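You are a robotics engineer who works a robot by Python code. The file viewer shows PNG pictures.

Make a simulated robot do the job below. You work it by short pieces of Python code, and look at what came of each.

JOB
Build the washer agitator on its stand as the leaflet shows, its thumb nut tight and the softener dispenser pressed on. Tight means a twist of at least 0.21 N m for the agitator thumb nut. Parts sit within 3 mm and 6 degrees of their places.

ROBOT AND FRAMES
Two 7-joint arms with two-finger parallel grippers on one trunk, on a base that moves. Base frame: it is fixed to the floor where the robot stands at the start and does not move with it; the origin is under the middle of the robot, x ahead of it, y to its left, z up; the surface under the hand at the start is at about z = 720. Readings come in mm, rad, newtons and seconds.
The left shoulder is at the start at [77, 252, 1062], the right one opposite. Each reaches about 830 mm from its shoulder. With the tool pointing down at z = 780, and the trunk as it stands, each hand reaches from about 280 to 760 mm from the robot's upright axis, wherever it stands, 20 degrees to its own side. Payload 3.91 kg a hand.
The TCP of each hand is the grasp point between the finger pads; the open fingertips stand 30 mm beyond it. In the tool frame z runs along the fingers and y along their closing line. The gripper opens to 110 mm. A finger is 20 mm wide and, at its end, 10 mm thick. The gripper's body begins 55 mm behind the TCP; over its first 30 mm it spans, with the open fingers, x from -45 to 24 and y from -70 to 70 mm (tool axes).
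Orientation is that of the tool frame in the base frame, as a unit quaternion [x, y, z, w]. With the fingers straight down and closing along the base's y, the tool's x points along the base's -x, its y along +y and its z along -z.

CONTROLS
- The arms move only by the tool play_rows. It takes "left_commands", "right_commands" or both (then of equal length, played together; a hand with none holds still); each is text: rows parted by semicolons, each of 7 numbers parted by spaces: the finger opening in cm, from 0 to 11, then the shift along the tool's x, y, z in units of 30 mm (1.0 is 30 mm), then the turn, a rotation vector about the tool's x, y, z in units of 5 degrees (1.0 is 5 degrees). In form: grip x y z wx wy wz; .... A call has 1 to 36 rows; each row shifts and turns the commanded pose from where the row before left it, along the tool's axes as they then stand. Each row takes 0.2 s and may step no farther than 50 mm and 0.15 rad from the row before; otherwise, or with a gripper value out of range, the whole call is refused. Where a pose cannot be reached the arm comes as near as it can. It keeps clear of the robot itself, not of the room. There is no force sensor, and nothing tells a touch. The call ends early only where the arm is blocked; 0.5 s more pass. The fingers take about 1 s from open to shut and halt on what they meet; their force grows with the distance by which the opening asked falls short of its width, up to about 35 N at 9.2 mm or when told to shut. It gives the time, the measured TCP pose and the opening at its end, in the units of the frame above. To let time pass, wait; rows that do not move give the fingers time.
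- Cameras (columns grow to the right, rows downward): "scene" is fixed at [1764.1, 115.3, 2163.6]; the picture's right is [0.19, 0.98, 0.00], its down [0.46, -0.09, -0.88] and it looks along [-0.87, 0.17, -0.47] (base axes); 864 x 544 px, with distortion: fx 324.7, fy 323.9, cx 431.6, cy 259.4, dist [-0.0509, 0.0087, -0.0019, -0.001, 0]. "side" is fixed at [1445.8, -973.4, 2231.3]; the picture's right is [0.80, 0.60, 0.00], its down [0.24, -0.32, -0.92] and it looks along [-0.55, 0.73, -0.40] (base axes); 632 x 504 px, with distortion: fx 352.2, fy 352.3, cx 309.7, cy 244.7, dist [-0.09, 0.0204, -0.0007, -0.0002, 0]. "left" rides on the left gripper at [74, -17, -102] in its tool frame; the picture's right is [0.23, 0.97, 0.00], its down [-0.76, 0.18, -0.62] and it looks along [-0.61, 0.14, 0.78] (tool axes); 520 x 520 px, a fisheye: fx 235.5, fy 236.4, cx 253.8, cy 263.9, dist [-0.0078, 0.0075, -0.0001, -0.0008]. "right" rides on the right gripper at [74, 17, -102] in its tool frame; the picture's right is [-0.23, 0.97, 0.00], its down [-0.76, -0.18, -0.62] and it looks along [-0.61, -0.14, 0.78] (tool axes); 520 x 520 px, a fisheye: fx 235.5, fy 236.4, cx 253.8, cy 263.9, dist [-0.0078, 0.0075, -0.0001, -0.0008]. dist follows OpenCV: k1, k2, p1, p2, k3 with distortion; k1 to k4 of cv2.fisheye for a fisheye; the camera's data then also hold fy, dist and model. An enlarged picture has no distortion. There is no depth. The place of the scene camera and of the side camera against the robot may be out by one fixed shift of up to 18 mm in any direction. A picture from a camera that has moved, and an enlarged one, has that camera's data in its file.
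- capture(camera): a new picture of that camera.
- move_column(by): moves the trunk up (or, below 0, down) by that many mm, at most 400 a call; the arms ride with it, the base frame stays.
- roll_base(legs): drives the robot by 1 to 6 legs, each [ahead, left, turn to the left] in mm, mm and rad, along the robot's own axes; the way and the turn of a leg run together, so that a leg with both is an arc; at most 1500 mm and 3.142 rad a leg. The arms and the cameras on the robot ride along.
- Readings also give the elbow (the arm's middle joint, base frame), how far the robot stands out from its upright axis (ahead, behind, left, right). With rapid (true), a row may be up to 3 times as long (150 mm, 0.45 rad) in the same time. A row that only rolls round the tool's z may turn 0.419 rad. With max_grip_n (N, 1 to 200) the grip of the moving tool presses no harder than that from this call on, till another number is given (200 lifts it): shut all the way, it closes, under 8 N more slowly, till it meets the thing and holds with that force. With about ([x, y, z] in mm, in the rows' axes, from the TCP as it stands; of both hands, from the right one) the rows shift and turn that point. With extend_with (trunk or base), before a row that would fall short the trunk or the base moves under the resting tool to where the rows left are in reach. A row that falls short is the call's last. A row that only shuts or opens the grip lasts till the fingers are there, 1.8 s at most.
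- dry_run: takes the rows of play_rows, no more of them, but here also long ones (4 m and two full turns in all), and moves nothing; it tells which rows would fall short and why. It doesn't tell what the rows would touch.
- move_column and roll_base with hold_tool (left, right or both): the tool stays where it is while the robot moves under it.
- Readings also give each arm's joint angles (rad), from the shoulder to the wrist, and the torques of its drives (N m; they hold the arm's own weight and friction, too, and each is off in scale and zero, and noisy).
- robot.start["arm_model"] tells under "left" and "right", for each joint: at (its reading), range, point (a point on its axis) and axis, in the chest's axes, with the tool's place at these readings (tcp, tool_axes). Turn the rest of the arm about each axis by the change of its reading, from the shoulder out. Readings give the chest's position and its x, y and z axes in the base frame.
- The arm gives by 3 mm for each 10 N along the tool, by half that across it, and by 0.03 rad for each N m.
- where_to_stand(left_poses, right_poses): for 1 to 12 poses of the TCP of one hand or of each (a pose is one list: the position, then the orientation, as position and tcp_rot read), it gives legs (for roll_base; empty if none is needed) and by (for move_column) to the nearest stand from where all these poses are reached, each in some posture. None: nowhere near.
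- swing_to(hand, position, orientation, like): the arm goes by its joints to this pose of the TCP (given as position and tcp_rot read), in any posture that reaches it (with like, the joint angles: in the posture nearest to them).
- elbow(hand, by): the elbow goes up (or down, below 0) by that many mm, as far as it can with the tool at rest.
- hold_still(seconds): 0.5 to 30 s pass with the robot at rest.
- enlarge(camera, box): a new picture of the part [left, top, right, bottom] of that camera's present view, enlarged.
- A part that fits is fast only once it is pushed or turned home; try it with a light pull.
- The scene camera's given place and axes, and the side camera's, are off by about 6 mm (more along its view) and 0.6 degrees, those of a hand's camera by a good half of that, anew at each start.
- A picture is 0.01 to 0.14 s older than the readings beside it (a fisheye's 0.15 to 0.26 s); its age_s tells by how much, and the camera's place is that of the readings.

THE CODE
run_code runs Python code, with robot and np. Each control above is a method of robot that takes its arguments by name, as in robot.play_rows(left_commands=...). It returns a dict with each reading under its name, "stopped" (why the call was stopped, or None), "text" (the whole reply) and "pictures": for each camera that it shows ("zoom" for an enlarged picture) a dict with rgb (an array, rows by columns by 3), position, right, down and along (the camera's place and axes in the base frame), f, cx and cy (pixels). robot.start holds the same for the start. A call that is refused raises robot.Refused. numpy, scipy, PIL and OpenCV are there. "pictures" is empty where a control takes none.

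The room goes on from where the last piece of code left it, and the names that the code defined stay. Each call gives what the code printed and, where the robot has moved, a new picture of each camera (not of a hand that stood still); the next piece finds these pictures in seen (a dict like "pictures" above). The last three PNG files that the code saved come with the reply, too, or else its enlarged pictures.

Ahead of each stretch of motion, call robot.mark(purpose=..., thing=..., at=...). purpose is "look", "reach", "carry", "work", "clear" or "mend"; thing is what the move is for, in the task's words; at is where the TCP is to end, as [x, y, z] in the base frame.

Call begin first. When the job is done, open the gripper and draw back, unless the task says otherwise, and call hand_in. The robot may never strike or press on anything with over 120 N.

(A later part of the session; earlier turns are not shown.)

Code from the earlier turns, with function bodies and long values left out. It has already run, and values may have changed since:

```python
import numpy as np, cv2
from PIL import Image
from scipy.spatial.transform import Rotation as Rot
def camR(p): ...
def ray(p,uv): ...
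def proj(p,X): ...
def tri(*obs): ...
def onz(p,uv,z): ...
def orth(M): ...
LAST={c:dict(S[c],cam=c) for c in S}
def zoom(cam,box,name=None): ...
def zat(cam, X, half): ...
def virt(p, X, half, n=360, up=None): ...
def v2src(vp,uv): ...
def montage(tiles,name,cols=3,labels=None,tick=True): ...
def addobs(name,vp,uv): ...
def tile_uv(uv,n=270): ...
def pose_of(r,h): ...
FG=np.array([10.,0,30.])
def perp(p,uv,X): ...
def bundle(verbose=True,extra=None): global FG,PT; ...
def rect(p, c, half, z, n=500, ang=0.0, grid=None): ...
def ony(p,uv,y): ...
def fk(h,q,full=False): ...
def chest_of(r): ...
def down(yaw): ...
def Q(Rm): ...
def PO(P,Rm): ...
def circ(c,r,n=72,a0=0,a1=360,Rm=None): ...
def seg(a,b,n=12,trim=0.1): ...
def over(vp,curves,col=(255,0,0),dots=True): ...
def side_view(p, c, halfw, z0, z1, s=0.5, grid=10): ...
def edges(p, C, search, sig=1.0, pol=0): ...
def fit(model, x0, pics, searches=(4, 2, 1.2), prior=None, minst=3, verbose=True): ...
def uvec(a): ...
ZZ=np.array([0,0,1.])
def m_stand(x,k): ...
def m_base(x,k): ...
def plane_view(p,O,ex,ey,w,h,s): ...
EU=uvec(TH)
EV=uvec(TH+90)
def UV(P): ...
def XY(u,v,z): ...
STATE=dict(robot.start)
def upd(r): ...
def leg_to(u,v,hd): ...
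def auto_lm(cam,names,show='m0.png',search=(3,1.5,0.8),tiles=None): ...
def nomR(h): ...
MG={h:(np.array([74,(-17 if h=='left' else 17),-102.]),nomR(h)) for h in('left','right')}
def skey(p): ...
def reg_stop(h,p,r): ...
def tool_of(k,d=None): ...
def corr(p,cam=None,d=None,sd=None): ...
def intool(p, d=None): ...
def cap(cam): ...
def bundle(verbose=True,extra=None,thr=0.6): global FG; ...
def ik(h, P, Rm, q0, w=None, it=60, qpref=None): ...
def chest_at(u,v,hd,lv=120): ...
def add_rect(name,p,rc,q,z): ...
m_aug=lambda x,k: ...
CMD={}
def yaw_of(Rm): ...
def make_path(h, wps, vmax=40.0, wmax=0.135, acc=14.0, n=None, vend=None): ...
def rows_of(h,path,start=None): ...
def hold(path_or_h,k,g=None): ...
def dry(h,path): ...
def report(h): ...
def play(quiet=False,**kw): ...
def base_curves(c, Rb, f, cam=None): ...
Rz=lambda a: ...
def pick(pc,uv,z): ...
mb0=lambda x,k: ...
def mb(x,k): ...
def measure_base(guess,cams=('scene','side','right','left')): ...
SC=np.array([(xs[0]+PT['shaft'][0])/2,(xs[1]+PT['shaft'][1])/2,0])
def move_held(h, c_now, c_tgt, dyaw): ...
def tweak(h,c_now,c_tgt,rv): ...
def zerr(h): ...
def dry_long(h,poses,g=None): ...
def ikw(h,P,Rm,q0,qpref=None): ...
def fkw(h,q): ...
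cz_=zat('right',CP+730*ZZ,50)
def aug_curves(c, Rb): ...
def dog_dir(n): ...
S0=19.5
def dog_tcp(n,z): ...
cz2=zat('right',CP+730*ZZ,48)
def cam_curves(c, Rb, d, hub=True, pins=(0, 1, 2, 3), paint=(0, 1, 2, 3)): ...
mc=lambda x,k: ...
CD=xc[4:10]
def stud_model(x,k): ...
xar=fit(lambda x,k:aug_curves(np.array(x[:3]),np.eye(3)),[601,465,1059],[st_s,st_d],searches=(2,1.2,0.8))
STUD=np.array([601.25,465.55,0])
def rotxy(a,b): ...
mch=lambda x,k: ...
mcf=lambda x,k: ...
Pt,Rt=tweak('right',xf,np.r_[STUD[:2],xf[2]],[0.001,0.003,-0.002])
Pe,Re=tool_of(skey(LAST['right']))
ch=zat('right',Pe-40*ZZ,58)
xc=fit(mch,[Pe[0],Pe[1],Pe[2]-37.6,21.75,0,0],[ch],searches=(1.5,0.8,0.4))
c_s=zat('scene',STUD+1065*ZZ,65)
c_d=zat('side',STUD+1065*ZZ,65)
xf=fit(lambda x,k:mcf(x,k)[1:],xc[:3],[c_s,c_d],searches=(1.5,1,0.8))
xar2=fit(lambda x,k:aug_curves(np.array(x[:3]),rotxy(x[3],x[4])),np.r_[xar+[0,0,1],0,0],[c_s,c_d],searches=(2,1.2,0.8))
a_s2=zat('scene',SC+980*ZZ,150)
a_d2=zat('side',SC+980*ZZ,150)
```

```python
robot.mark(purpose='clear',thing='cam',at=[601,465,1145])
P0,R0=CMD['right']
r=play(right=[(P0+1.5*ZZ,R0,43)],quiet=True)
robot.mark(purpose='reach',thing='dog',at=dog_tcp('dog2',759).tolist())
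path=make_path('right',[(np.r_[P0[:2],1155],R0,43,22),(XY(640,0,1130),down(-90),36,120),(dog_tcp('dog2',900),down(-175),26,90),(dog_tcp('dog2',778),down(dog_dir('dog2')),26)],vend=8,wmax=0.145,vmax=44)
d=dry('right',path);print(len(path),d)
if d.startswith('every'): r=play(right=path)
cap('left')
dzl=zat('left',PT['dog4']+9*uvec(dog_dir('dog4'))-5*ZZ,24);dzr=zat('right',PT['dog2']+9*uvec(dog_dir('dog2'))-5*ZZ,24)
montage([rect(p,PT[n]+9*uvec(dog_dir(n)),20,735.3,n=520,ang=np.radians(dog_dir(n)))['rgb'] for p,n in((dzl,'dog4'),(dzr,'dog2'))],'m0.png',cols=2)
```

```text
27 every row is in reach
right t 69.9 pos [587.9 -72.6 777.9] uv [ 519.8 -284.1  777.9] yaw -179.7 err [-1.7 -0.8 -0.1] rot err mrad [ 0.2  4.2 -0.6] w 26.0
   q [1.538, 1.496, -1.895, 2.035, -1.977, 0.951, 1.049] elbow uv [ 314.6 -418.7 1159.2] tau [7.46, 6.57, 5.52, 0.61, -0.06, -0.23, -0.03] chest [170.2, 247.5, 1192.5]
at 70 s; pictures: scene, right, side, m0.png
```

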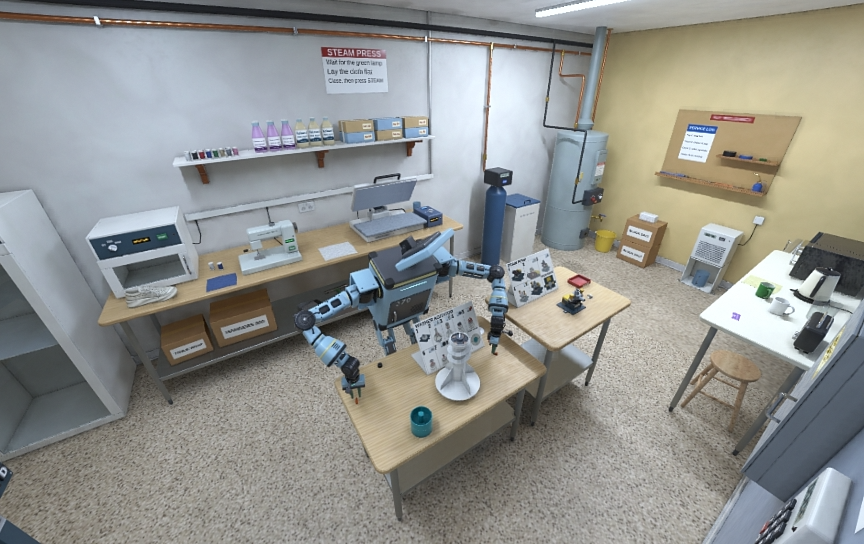

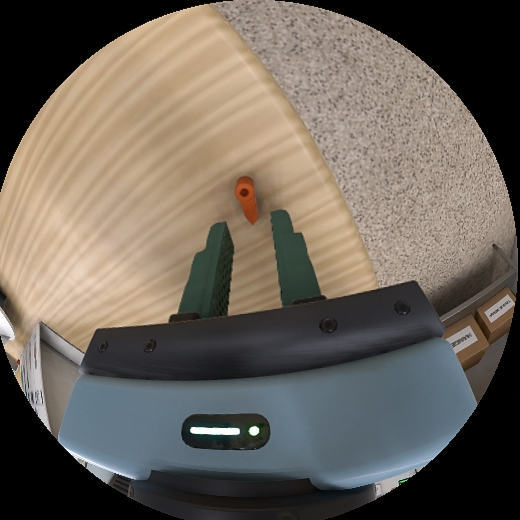

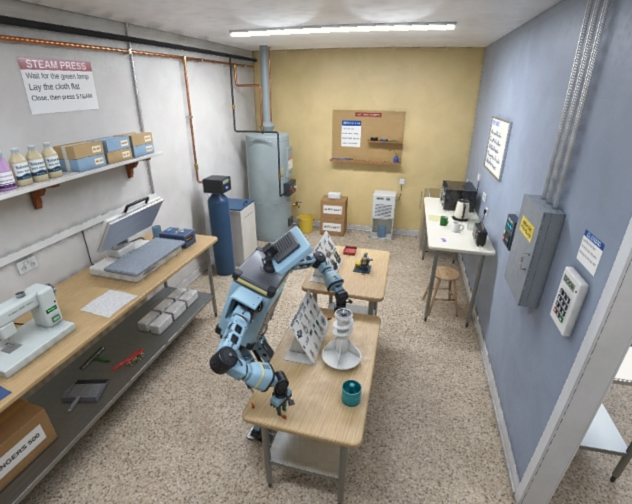

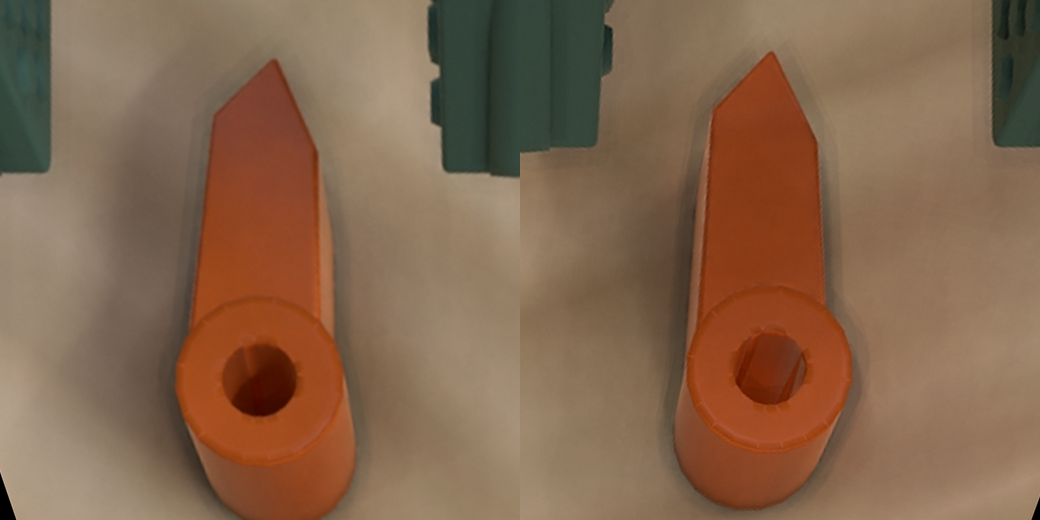

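```python
def dog_curves(c,Rb,d,cam=None,bottom=True,tip=True):
    # c: centre of the hole on the top face; d: r_hub, r_hole, left n(6), left n(20), tip s, right n(6), right n(17.3), height
    f=lambda s,n,z=0:c+Rb@np.array([s,n,z])
    cs=[circ(c,d[0],36,75,290,Rm=Rb),circ(c,d[1],24,Rm=Rb),seg(f(6,d[2]),f(20,d[3]),12),seg(f(6,d[5]),f(17.3,d[6]),12)]
    if tip: cs+=[seg(f(20,d[3]),f(d[4],0),8,0.15),seg(f(17.3,d[6]),f(d[4],0),8,0.15)]
    if bottom:
        v=Rb.T@(np.array(cam)-c);a=np.degrees(np.arctan2(v[1],v[0]));cs.append(circ(f(0,0,-d[7]),d[0],24,a-80,a+80,Rm=Rb))
    return cs
DD=np.array([6.35,2.8,5.15,4.3,24.4,-4.2,-3.7,15.8])
for p,n in((dzl,'dog4'),(dzr,'dog2')):
    o=corr(p)['position']
    x=fit(lambda x,k:dog_curves(np.array([x[0],x[1],735.3]),Rz(x[2]),np.r_[x[3:11]],o),np.r_[PT[n][:2]+(np.array([0.3,-0.]) if n=='dog4' else np.array([-0.6,-0.7]))*0,dog_dir(n),DD],[p],searches=(1.3,0.6,0.3),minst=1.0)
    Pe,Re=tool_of(skey(p));print(n,'in tool',Re.T@(np.r_[x[:2],735.3]-Pe),x[2]-yaw_of(Re))
    globals()['x_'+n]=x
montage([over(virt(p,PT[n]+6*uvec(dog_dir(n))-3*ZZ,20,n=520),dog_curves(np.r_[x[:2],735.3],Rz(x[2]),x[3:],corr(p)['position']),col=(0,255,0)) for p,n,x in((dzl,'dog4',x_dog4),(dzr,'dog2',x_dog2))],'m0.png',cols=2)
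cap('scene');cap('side')
tl=[]
for h,n in(('left','dog4'),('right','dog2')):
    Pe,Re=CMD[h];hw=STATE[h+'_gripper_width']/2
    fpts=[Pe+Re@np.array([sx*FG[0],s*(hw+FG[1]),FG[2]]) for s in(-1,1) for sx in(-1,1)]
    for c in('scene','side'): tl.append(over(virt(zat(c,Pe-35*ZZ,45),Pe-35*ZZ,35,n=450),[fpts,circ(PT[n],2.8,12)]))
montage(tl,'m1.png',cols=2)
```

```text
fit [425.54, 757.04, -124.05, 6.5, 2.83, 5.35, 4.66, 25.18, -4.37, -3.7, 15.54] [(117, 0.04)]
dog4 in tool [19.9  0.  41.2] -2.894732700490451
fit [608.45, -72.58, -180.37, 6.42, 2.77, 5.45, 4.59, 24.7, -4.21, -3.53, 15.21] [(121, 0.03)]
dog2 in tool [20.8  0.1 42.6] -0.6626697845330227
at 70 s; pictures: m0.png, m1.png
```

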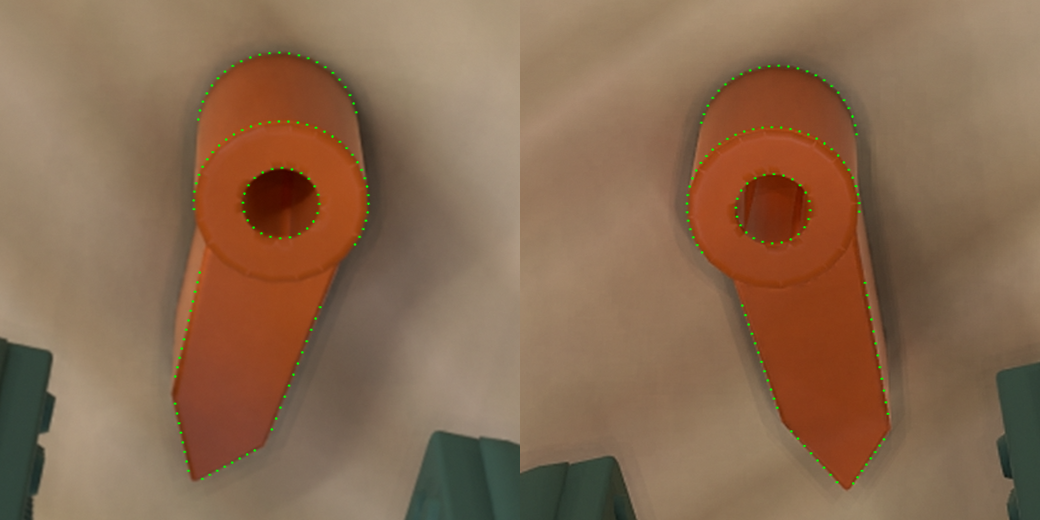

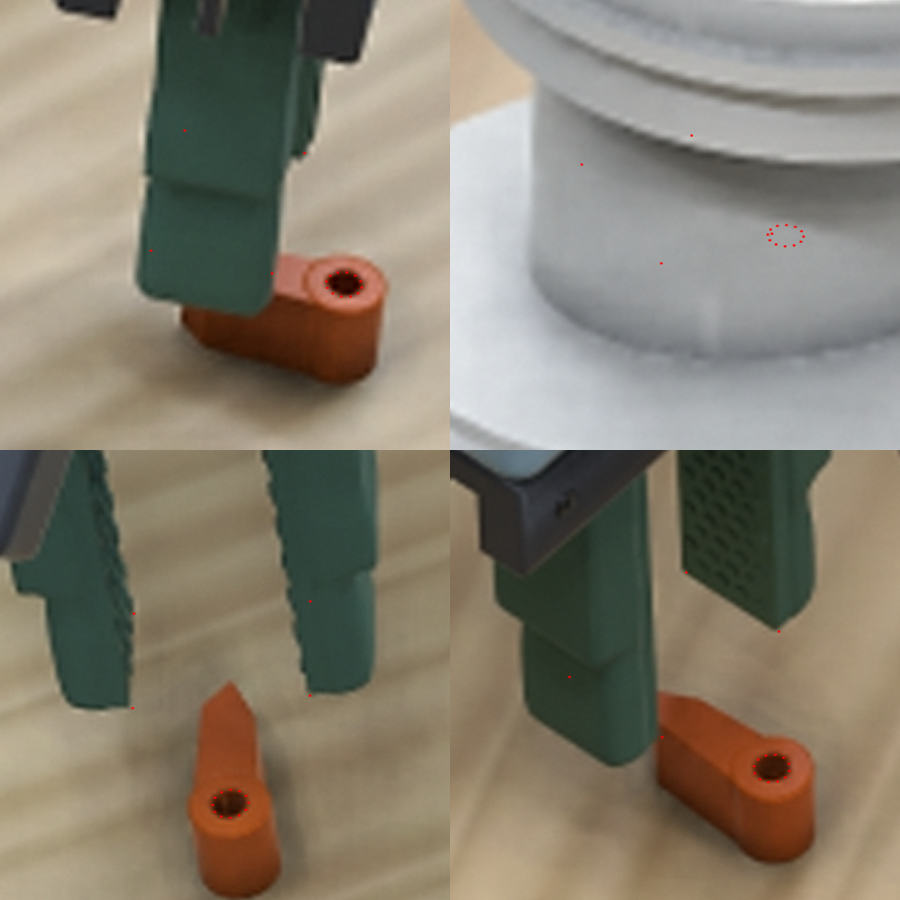

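```python
DD=np.array([6.44,2.79,5.42,4.6,24.85,-4.27,-3.6,15.4])
cap('scene');cap('side')
c_s=zat('scene',STUD+1065*ZZ,62);c_d=zat('side',STUD+1065*ZZ,62)
def cam_fixed(x,k):
    c=np.array(x[:3]);Rb=Rz(x[3]);cs=[circ(c+CD[1]*ZZ,CD[2],50)]+aug_curves(c+8.2*ZZ,np.eye(3))
    for i in range(4):
        pn=c+Rb@(CD[4]*uvec(90*i));d=pn-corr((c_s,c_d)[k])['position'];d[2]=0;d/=np.linalg.norm(d);a=np.array([d[1],-d[0],0])
        cs+=[seg(pn+s*2.4*a+1*ZZ,pn+s*2.4*a+9.5*ZZ,8) for s in(-1,1)]
    return cs
xk=fit(cam_fixed,[601.3,465.5,1050.9,21.9],[c_s,c_d],searches=(1.2,0.8),minst=1.5)
montage([over(virt(p,STUD+1060*ZZ,52,n=520),cam_fixed(xk,k)) for k,p in enumerate((c_s,c_d))],'m0.png',cols=2)
CC=xk[:3].copy();CY=21.9
def pin_pos(i): return CC+29.0*uvec(CY+90*i)
def pick_dog(h,x,dz):
    # x: dog's fit in the picture of this stop; dz: descent
    Pe,Re=tool_of(skey(LAST[h]));P0,R0=CMD[h];a=x[2]-0.4
    T_=np.r_[x[:2],0]+S0*uvec(a)+0.5*uvec(a+90);G=P0+np.r_[(T_-Pe)[:2],-dz]
    Rg=Rz(a-yaw_of(Re))@R0
    path=make_path(h,[(G,Rg,17)],vmax=8,acc=5,vend=3);path+=hold(path,1,0)
    play(**{h:path});return G,Rg
robot.mark(purpose='reach',thing='dog',at=dog_tcp('dog4',759).tolist())
G,Rg=pick_dog('left',x_dog4,17.9)
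def dog_in_tool(h,show='m1.png',guess=(19.5,-0.5,23.5,180)):
    Pe,Re=tool_of(skey(LAST[h]));p=zat(h,Pe+Re@np.array([14,0,29]),22);o=corr(p)['position']
    m=lambda x,k:dog_curves(np.array(x[:3]),Rz(x[3])@rotxy(x[4],x[5]),DD,o,tip=True)
    x=fit(m,np.r_[Pe+Re@np.array(guess[:3]),yaw_of(Re),0,0],[p],searches=(1.3,0.6,0.3),minst=1.0,prior=lambda x:[x[4]*0.3,x[5]*0.3])
    Rb=Rz(x[3])@rotxy(x[4],x[5]);top=Re.T@(x[:3]-Pe);bot=Re.T@(x[:3]-Rb@(15.7*ZZ)-Pe)
    print('hole top in tool',np.round(top,2).tolist(),'bottom',np.round(bot,2).tolist(),'yaw rel',round((x[3]-yaw_of(Re)+180)%360-180,2))
    if show: Image.fromarray(over(virt(p,Pe+Re@np.array([14,0,29]),20,n=700),m(x,0),col=(0,255,0))).save(show)
    return top,bot,(x[3]-yaw_of(Re)+180)%360-180
top,bot,yr=dog_in_tool('left')
```

```text
fit [601.12, 465.75, 1050.66, 21.3] [(253, 0.2), (233, 0.15)]
left t 71.5 pos [414.7 739.8 759.6] uv [658.  534.9 759.6] yaw -124.5 err [-0.3 -1.  -0.5] rot err mrad [-2.  -0.1 -0.4] w 8.1
   q [1.672, 1.028, -1.941, 1.684, 1.33, -0.995, -1.798] elbow uv [ 455.3  689.6 1125.6] tau [14.58, 2.17, 6.37, 1.35, -0.13, -0.09, 0.08] chest [170.2, 247.5, 1192.5]
fit [424.6, 756.16, 735.71, -123.9, -0.97, 0.21] [(112, 0.05)]
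hole top in tool [19.19, -1.13, 23.87] bottom [19.25, -1.3, 39.57] yaw rel 0.61
at 72 s; pictures: scene, left, side, m0.png, m1.png
```

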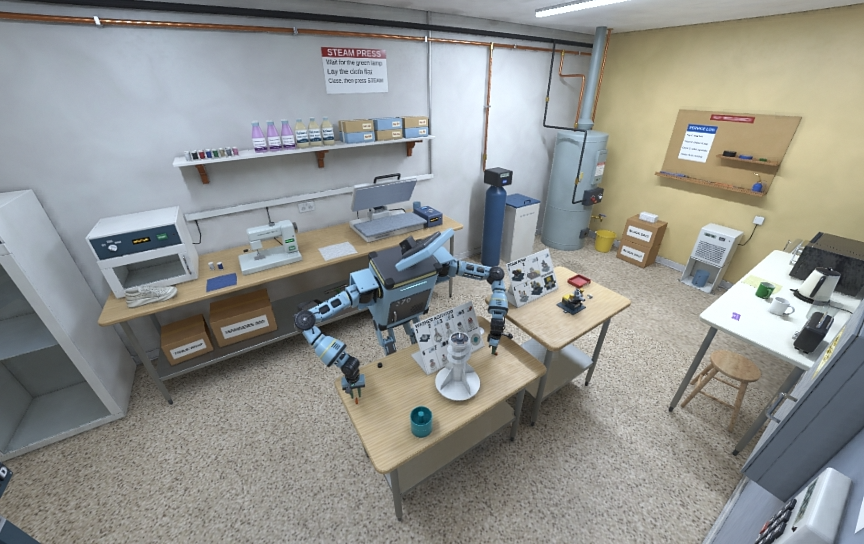

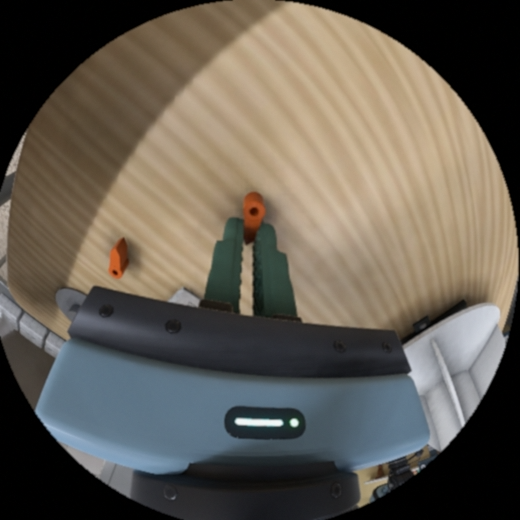

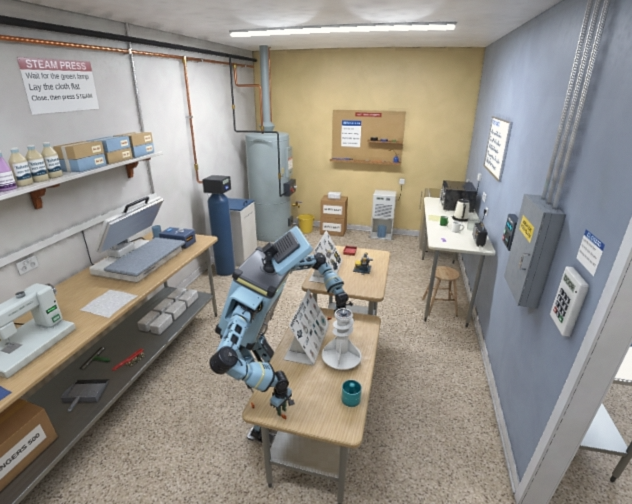

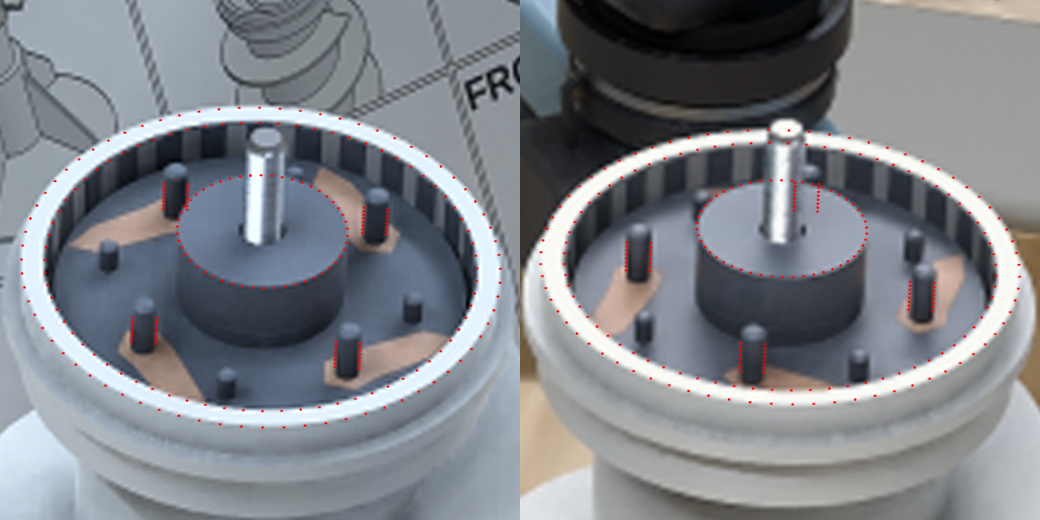

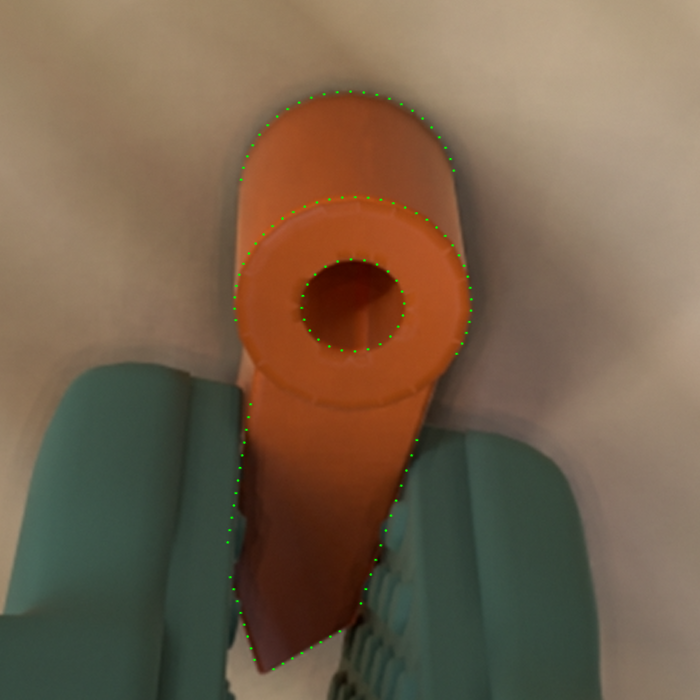

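```python
CY=21.6
def dog_goal(i,bot,yr,zb):
    Rg=down(CY+90*i+80.2-yr);return np.r_[pin_pos(i)[:2],zb]-Rg@bot,Rg
Pg,Rg=dog_goal(3,bot,yr,1066.5)
robot.mark(purpose='carry',thing='dog',at=(Pg-15.5*ZZ).tolist())
P0,R0=CMD['left']
path=make_path('left',[(P0+200*ZZ,down(-110),0,110),(XY(690,400,1150),down(-50),0,100),(np.r_[Pg[:2],1150],Rg,0,22),(Pg,Rg,0)],vend=4,wmax=0.145,vmax=44)
d=dry('left',path);print(len(path),d)
if d.startswith('every'): r=play(left=path)
top,bot,yr=dog_in_tool('left')
def cam_from_hand(h,show='m0.png',done=()):
    Pe,Re=tool_of(skey(LAST[h]));p=zat(h,CC+8*ZZ,54)
    def m(x,k):
        c=np.array(x[:3]);Rb=rotxy(x[4],x[5])@Rz(x[3])
        free=[i for i in range(4) if i not in done]
        return cam_curves(c,Rb,CD,pins=free,paint=free)[1:]+[circ(c+Rb@(8.3*ZZ),43.24,Rm=Rb)]
    x=fit(m,np.r_[CC,CY,0,0],[p],searches=(2.5,1.2,0.6,0.4),minst=1.0,prior=lambda x:[x[4]*3,x[5]*3])
    if show: Image.fromarray(over(virt(p,CC+8*ZZ,52,n=900),m(x,0),col=(0,255,0))).save(show)
    return x,p
xk,p=cam_from_hand('left')
```

```text
27 every row is in reach
left t 77.3 pos [ 630.5  444.3 1106.7] uv [ 749.9  180.7 1106.7] yaw 11.0 err [0.1 0.5 0.6] rot err mrad [-0.1  3.6 -3. ] w 8.1
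   q [2.286, 0.154, -1.759, 1.285, 1.936, -1.545, 0.908] elbow uv [ 583.4  441.7 1294.2] tau [19.96, 1.21, 6.98, -1.98, -0.12, 0.01, 0.06] chest [170.0, 247.4, 1193.0]
fit [611.9, 439.46, 1082.94, 11.83, -0.82, 0.59] [(115, 0.07)]
hole top in tool [19.14, -1.17, 23.83] bottom [19.17, -1.31, 39.53] yaw rel 0.81
fit [600.58, 464.91, 1050.28, 21.83, -0.01, 0.56] [(236, 0.1)]
at 77 s; pictures: scene, left, side, m1.png, m0.png
```

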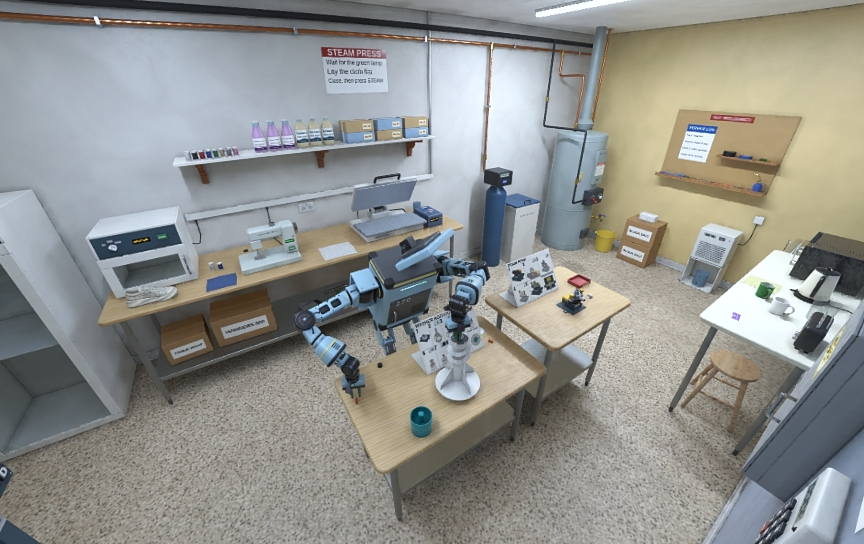

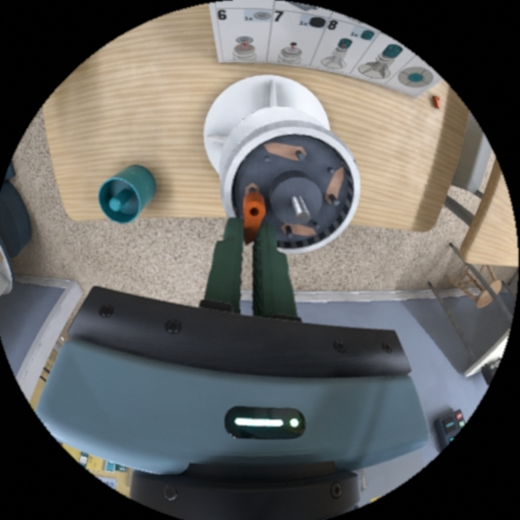

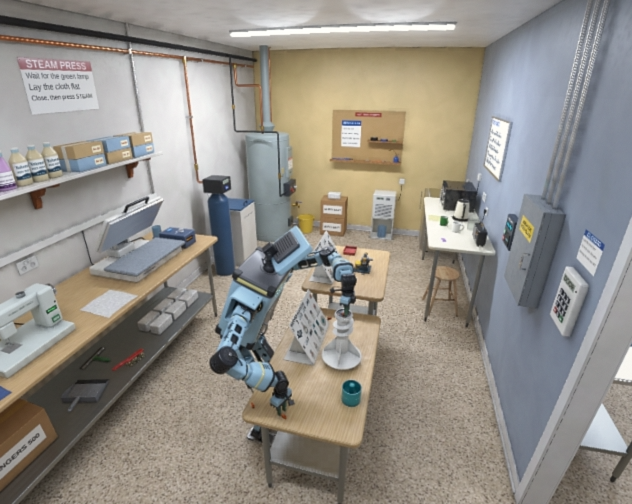

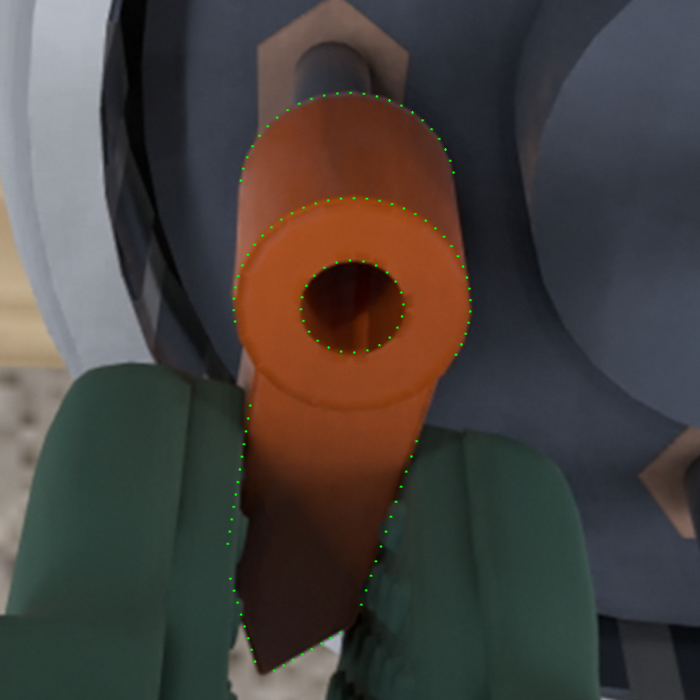

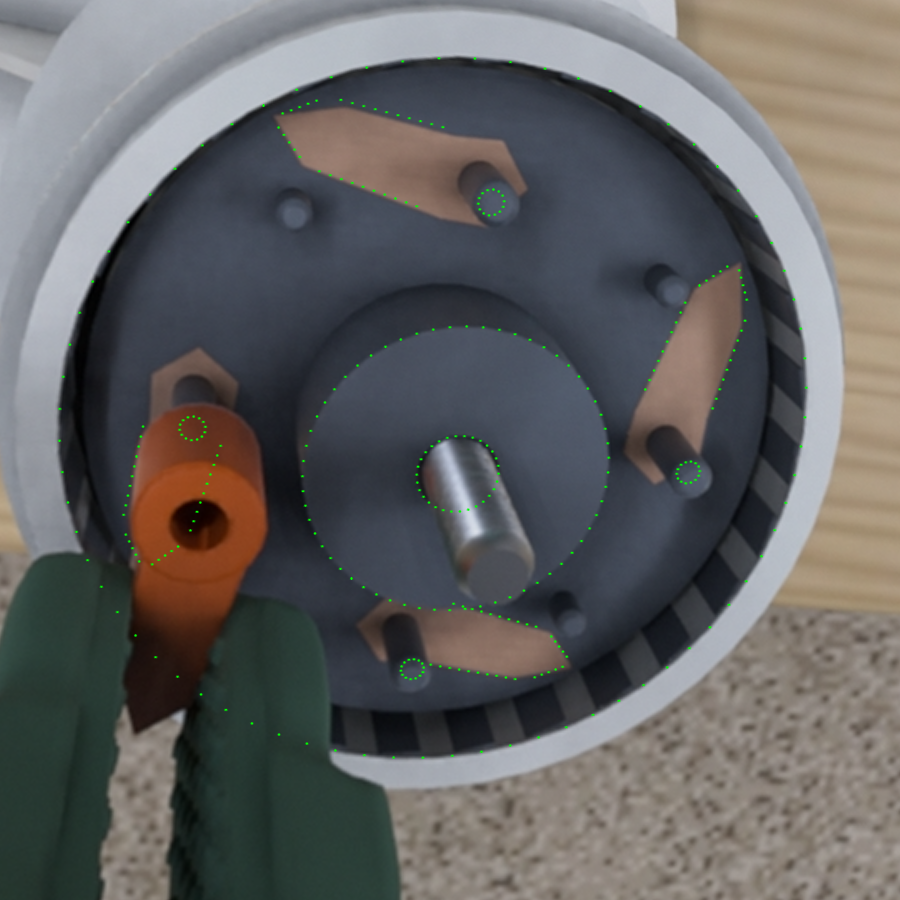

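```python
def cam_curves(c,Rb,d,hub=True,pins=(0,1,2,3),paint=(0,1,2,3)):
    cs=[circ(c,d[0],120,Rm=Rb)]
    if hub: cs+=[circ(c+Rb@(d[1]*ZZ),d[2],60,Rm=Rb),circ(c+Rb@(d[1]*ZZ),d[3],30,Rm=Rb)]
    for i in pins: cs.append(circ(c+Rb@(d[4]*uvec(90*i)+d[5]*ZZ),1.4,14,Rm=Rb))
    for i in paint:
        pn=d[4]*uvec(90*i);a=uvec(90*i+PA[0]);b=uvec(90*i+90+PA[0]);f=lambda s,n:c+Rb@(pn+s*a+n*b)
        cs+=[seg(f(5,PA[1]),f(19.3,PA[2]),10),seg(f(19.3,PA[2]),f(PA[3],0),5,0.2),seg(f(5,PA[4]),f(16.8,PA[5]),10),seg(f(16.8,PA[5]),f(PA[3],0),5,0.2)]
    return cs
PA=np.array([80.2,4.8,4.1,23.9,-3.9,-3.3])
def mcp(x,k):
    global PA
    PA=x[10:16];return cam_curves(np.array(x[:3]),Rz(x[3]),x[4:10])
xc=fit(mcp,np.r_[858.2,109.95,724.6,13.3,CD,PA],[cz_,cz2],searches=(0.8,0.4),minst=1,prior=lambda x:[(x[2]+x[5]-741.6)*10,(x[8]-29)*3,(x[9]-11)*3])
PA=xc[10:16].copy();CD=xc[4:10].copy()
def dog_offset(h,i,done=()):
    top,bot,yr=dog_in_tool(h,show=None);xk,p=cam_from_hand(h,show=None,done=done)
    Pe,Re=tool_of(skey(LAST[h]));Rb=rotxy(xk[4],xk[5])@Rz(xk[3])
    pin=xk[:3]+Rb@(CD[4]*uvec(90*i)+11*ZZ);db=Pe+Re@bot;dy=(xk[3]+90*i+PA[0]-yaw_of(Re)-yr+180)%360-180
    print('pin top - dog bottom',np.round(pin-db,2).tolist(),'yaw to go',round(dy,2),'height over plate',round(db[2]-xk[2],2))
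    cap('scene');cap('side');dbf=CC+(db-xk[:3]);tl=[]
    X=pin_pos(i)+15*ZZ
    tl.append(over(virt(zat(h,X,30),X,24,n=360),[circ(db,DD[0],40),circ(pin-11*ZZ,2.4,20),circ(pin,1.4,12)],col=(0,255,0)))
    for c in('scene','side'):
        tl.append(over(virt(zat(c,X,50),X,24,n=360),[circ(dbf,DD[0],30),circ(dbf+15.7*ZZ,DD[1],12),circ(pin_pos(i)+11*ZZ,1.4,8)],col=(0,255,0)))
    montage(tl,'m0.png',cols=3)
    return pin-db,dy,db,db[2]-xk[2]
off,dy,db,hgt=dog_offset('left',3)
```

```text
fit [858.18, 109.97, 724.78, 13.2, 41.54, 16.82, 16.99, 4.54, 28.98, 11.39, 79.84, 4.94, 4.18, 24.03, -3.94, -3.31] [(314, 0.16), (339, 0.1)]
fit [611.92, 439.47, 1082.89, 11.83, -0.79, 0.58] [(116, 0.06)]
hole top in tool [19.12, -1.16, 23.88] bottom [19.15, -1.3, 39.58] yaw rel 0.81
fit [600.63, 464.9, 1050.6, 21.46, 0.01, 0.55] [(244, 0.09)]
pin top - dog bottom [-0.57, -1.4, -5.65] yaw to go -0.53 height over plate 16.59
at 77 s; pictures: m0.png
```

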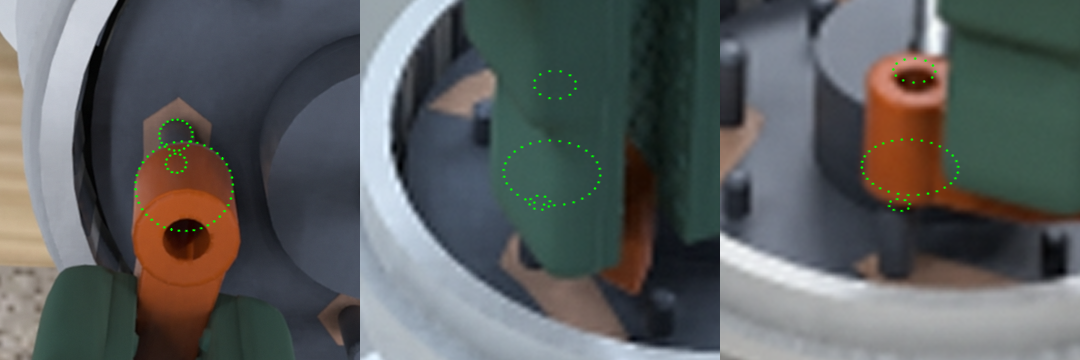

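```python
Pt,Rt=tweak('left',db,db+np.array([-0.75,-1.42,0]),[0,0,np.radians(dy)])
r=play(left=make_path('left',[(Pt-2*ZZ,Rt,0,1.5),(Pt-8.5*ZZ,Rt,0)],vmax=2.5,acc=2))
off,dy,db,hgt=dog_offset('left',3)
```

```text
left t 78.5 pos [ 629.3  442.8 1096.6] uv [ 748.1  179.8 1096.6] yaw 10.5 err [-0.5  0.6 -1. ] rot err mrad [-1.3  1.6 -2.3] w 8.1
   q [2.274, 0.157, -1.763, 1.3, 1.923, -1.531, 0.911] elbow uv [ 587.3  441.2 1290.3] tau [19.68, 1.82, 6.78, -1.85, -0.1, 0.03, 0.01] chest [170.0, 247.4, 1193.0]
fit [610.65, 438.16, 1072.75, 11.31, -0.94, 0.48] [(109, 0.06)]
hole top in tool [19.09, -1.16, 23.89] bottom [19.14, -1.3, 39.59] yaw rel 0.78
fit [600.63, 465.47, 1048.99, 21.09, 0.34, 0.03] [(230, 0.07)]
pin top - dog bottom [0.45, 0.4, 2.85] yaw to go -0.37 height over plate 8.06
at 79 s; pictures: scene, left, side, m0.png
```

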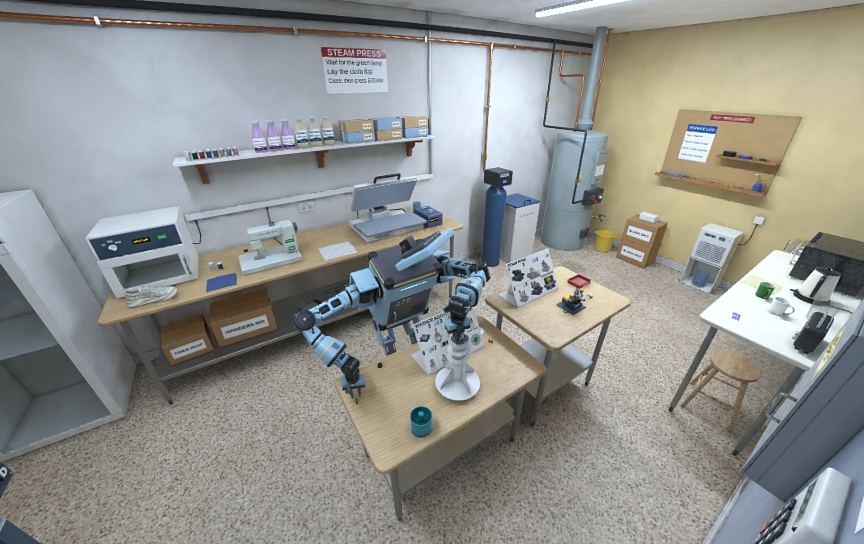

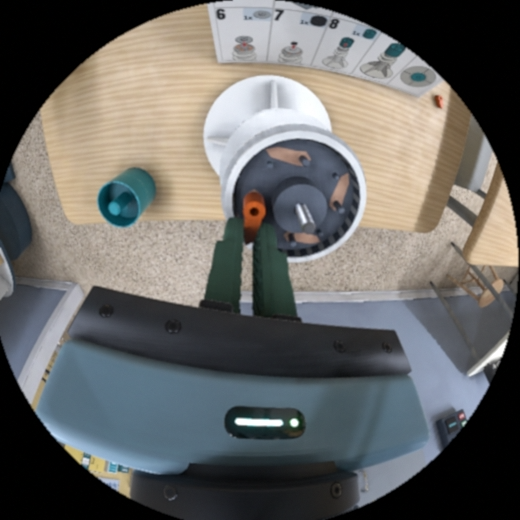

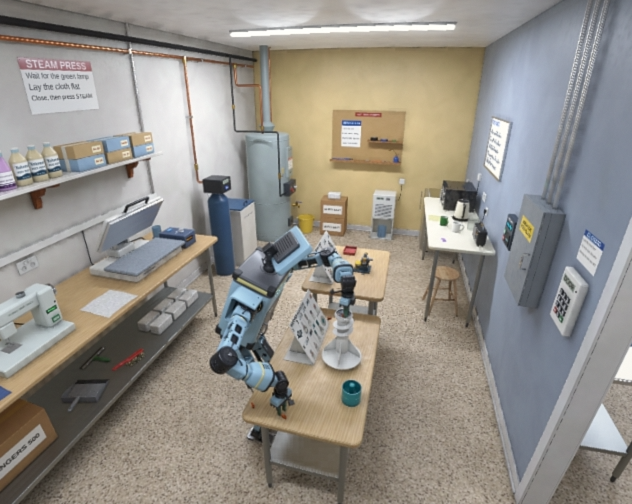

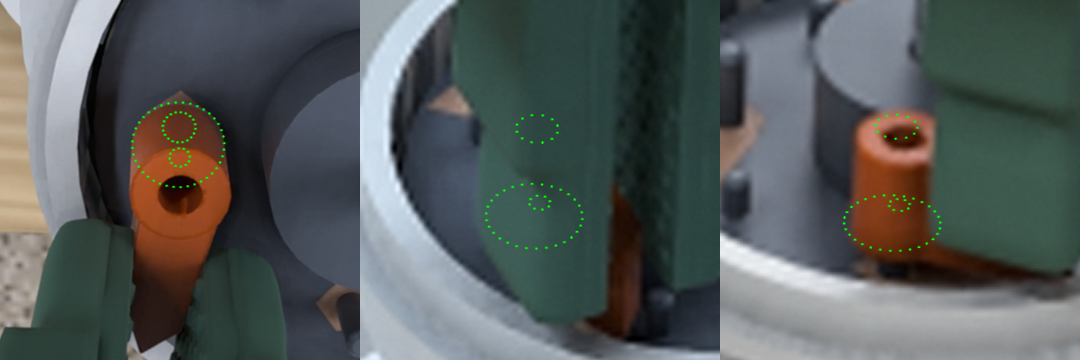

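```python
P0,R0=CMD['left']
r=play(left=make_path('left',[(P0+np.array([0.15,0.25,-7.0]),R0,0)],vmax=2.5,acc=2))
off,dy,db,hgt=dog_offset('left',3)
```

```text
left t 79.8 pos [ 630.1  442.6 1092. ] uv [ 748.8  179.3 1092. ] yaw 10.5 err [0.2 0.1 1.5] rot err mrad [-2.   2.5 -2.7] w 8.1
   q [2.264, 0.157, -1.765, 1.306, 1.916, -1.524, 0.913] elbow uv [ 587.8  441.6 1284.7] tau [18.14, 2.08, 5.99, -2.24, -0.19, -0.21, -0.02] chest [169.9, 247.2, 1193.0]
fit [611.61, 437.97, 1067.9, 11.32, -1.19, 0.08] [(115, 0.06)]
hole top in tool [18.94, -1.12, 24.21] bottom [18.9, -1.29, 39.91] yaw rel 0.81
fit [601.29, 464.72, 1051.37, 21.33, 0.43, 0.44] [(231, 0.07)]
pin top - dog bottom [0.25, -0.1, 10.01] yaw to go -0.14 height over plate 0.82
at 80 s; pictures: scene, left, side, m0.png
```

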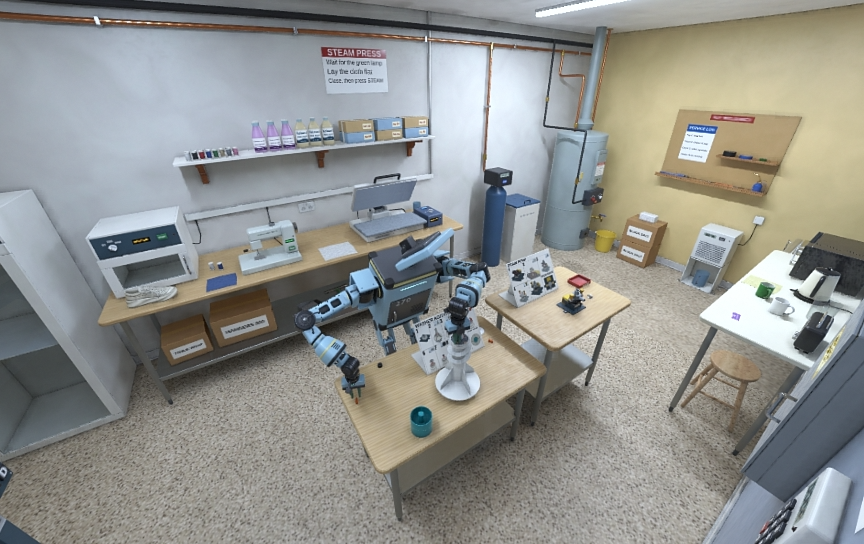

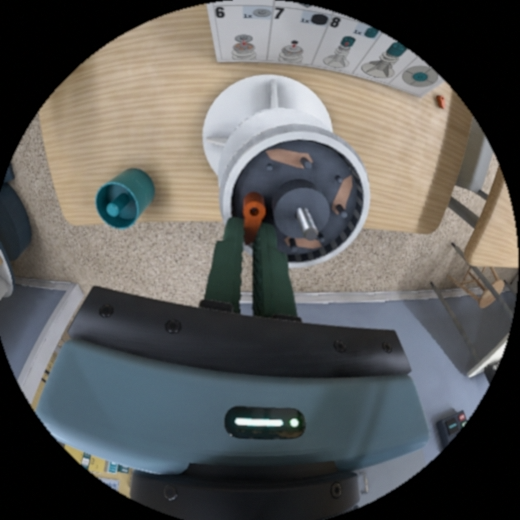

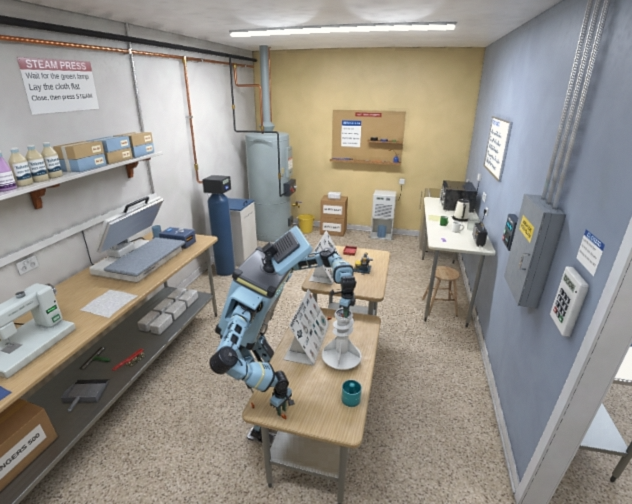

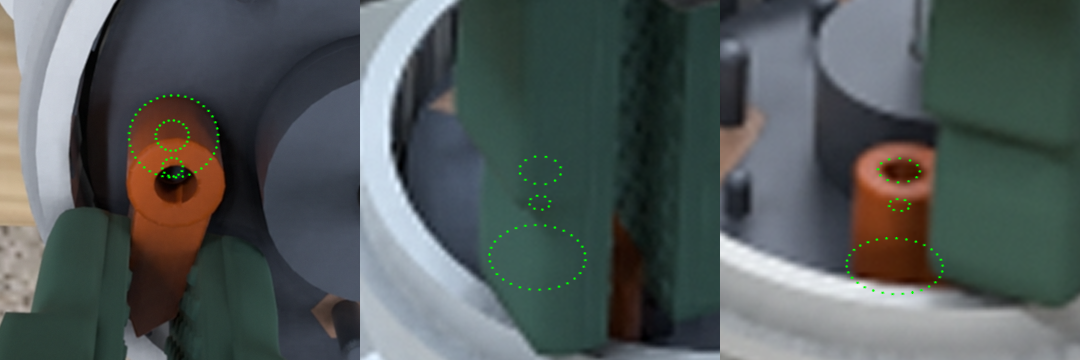

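```python
tl=[]
for h in('left','right'):
    Pe,Re=CMD[h];X=Pe+Re@np.array([30,0,-105])
    for c in('scene','side'):
        box=[seg(Pe+Re@np.array(a),Pe+Re@np.array(b),12,0) for a,b in(((0,0,-102),(110,0,-102)),)]
        cpos=Pe+Re@MG[h][0]
        tl.append(over(virt(zat(c,X,150),X,130,n=520),box+[circ(cpos,2,8)],col=(255,0,0)))
montage(tl,'m0.png',cols=2)
```

```text
at 80 s; pictures: m0.png
```

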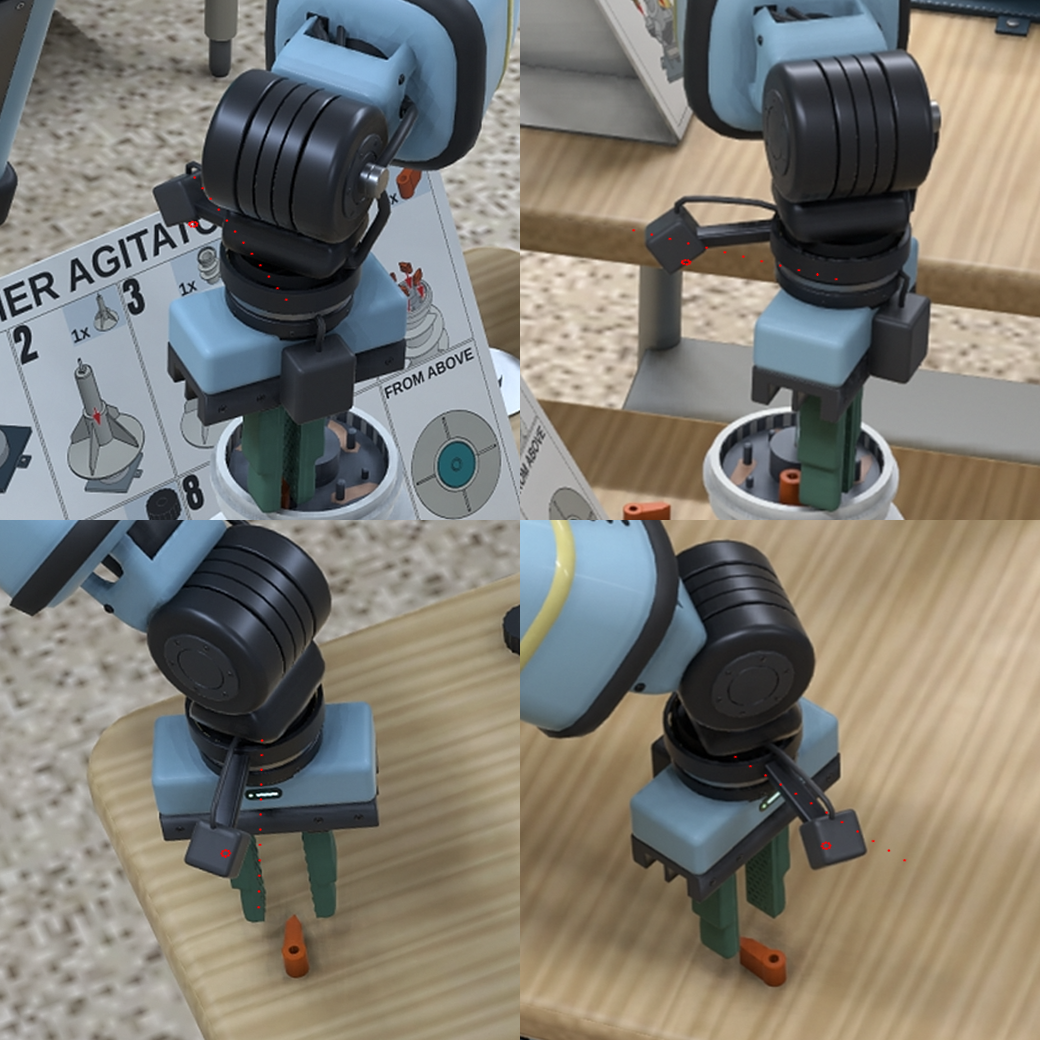

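```python
def boxpts(x0,x1,y0,y1,z0,z1,st=12):
    g=[np.linspace(a,b,max(2,int(np.ceil((b-a)/st))+1)) for a,b in((x0,x1),(y0,y1),(z0,z1))]
    return np.array(np.meshgrid(*g)).reshape(3,-1).T
def hand_pts(h,g):
    cc=MG[h][0]-12*MG[h][1][:,2]
    return np.r_[boxpts(-10,10,g/2,g/2+14,-55,30),boxpts(-10,10,-g/2-14,-g/2,-55,30),boxpts(-26,26,-max(55,g/2+16),max(55,g/2+16),-100,-55),boxpts(-47,-24,-18,18,-100,-55),boxpts(-13,13,-13,13,-13,13)@MG[h][1].T+cc]
def d_leaf(X):
    X=np.atleast_2d(X);u=X@EU;v=X@EV;z=X[:,2];a=np.array([431.5,984.]);b=np.array([581.,720.]);d=b-a
    t=np.clip(((u-a[0])*d[0]+(z-a[1])*d[1])/(d@d),0,1)
    return np.sqrt((u-a[0]-t*d[0])**2+(z-a[1]-t*d[1])**2+np.maximum(0,np.maximum(111-v,v-534))**2)
def d_cyl(X,c,r,z0,z1):
    return np.hypot(np.maximum(0,np.hypot(X[:,0]-c[0],X[:,1]-c[1])-r),np.maximum(0,np.maximum(z0-X[:,2],X[:,2]-z1)))
def clearance(h,path):
    q=np.array(STATE[h+'_joint angles']);out=[]
    for P,Rm,g in path:
        X=P+hand_pts(h,max(g,10))@Rm.T;q=ikw(h,P,Rm,q)[0];pts=fkw(h,q)[2]
        arm=np.r_[seg(pts[3],pts[5],8,0),seg(pts[1],pts[3],6,0),seg(pts[5],pts[6],3,0)]
        out.append([d_leaf(X).min(),d_leaf(arm).min()-60,d_cyl(X,STUD,4,1000,1093).min(),d_cyl(X,STUD,60,720,1059).min()])
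    out=np.array(out);print('min clearance: hand-leaflet, arm-leaflet, stud, auger',out.min(0),'at rows',out.argmin(0),'of',len(path))
robot.mark(purpose='clear',thing='dog',at=[630,442.6,1150])
P0,R0=CMD['left']
r=play(left=[(P0+0.5*ZZ,R0,13.5)],quiet=True);print(STATE['left_gripper_width'])
robot.mark(purpose='reach',thing='dog',at=dog_tcp('dog3',759).tolist())
y3=dog_dir('dog3')-180
path=make_path('left',[(P0+25*ZZ,R0,13.5),(np.r_[P0[:2],1155],R0,16,22),(XY(680,480,1130),down(-75),22,110),(dog_tcp('dog3',930),down(y3),26,90),(dog_tcp('dog3',778),None,26)],vend=8,wmax=0.145,vmax=44)
d=dry('left',path);print(len(path),d);clearance('left',path)
```

```text
13.0
27 every row is in reach
min clearance: hand-leaflet, arm-leaflet, stud, auger [34.7 51.7 11.6  9.9] at rows [26 26  1  0] of 27
at 81 s; pictures: scene, left, side
```

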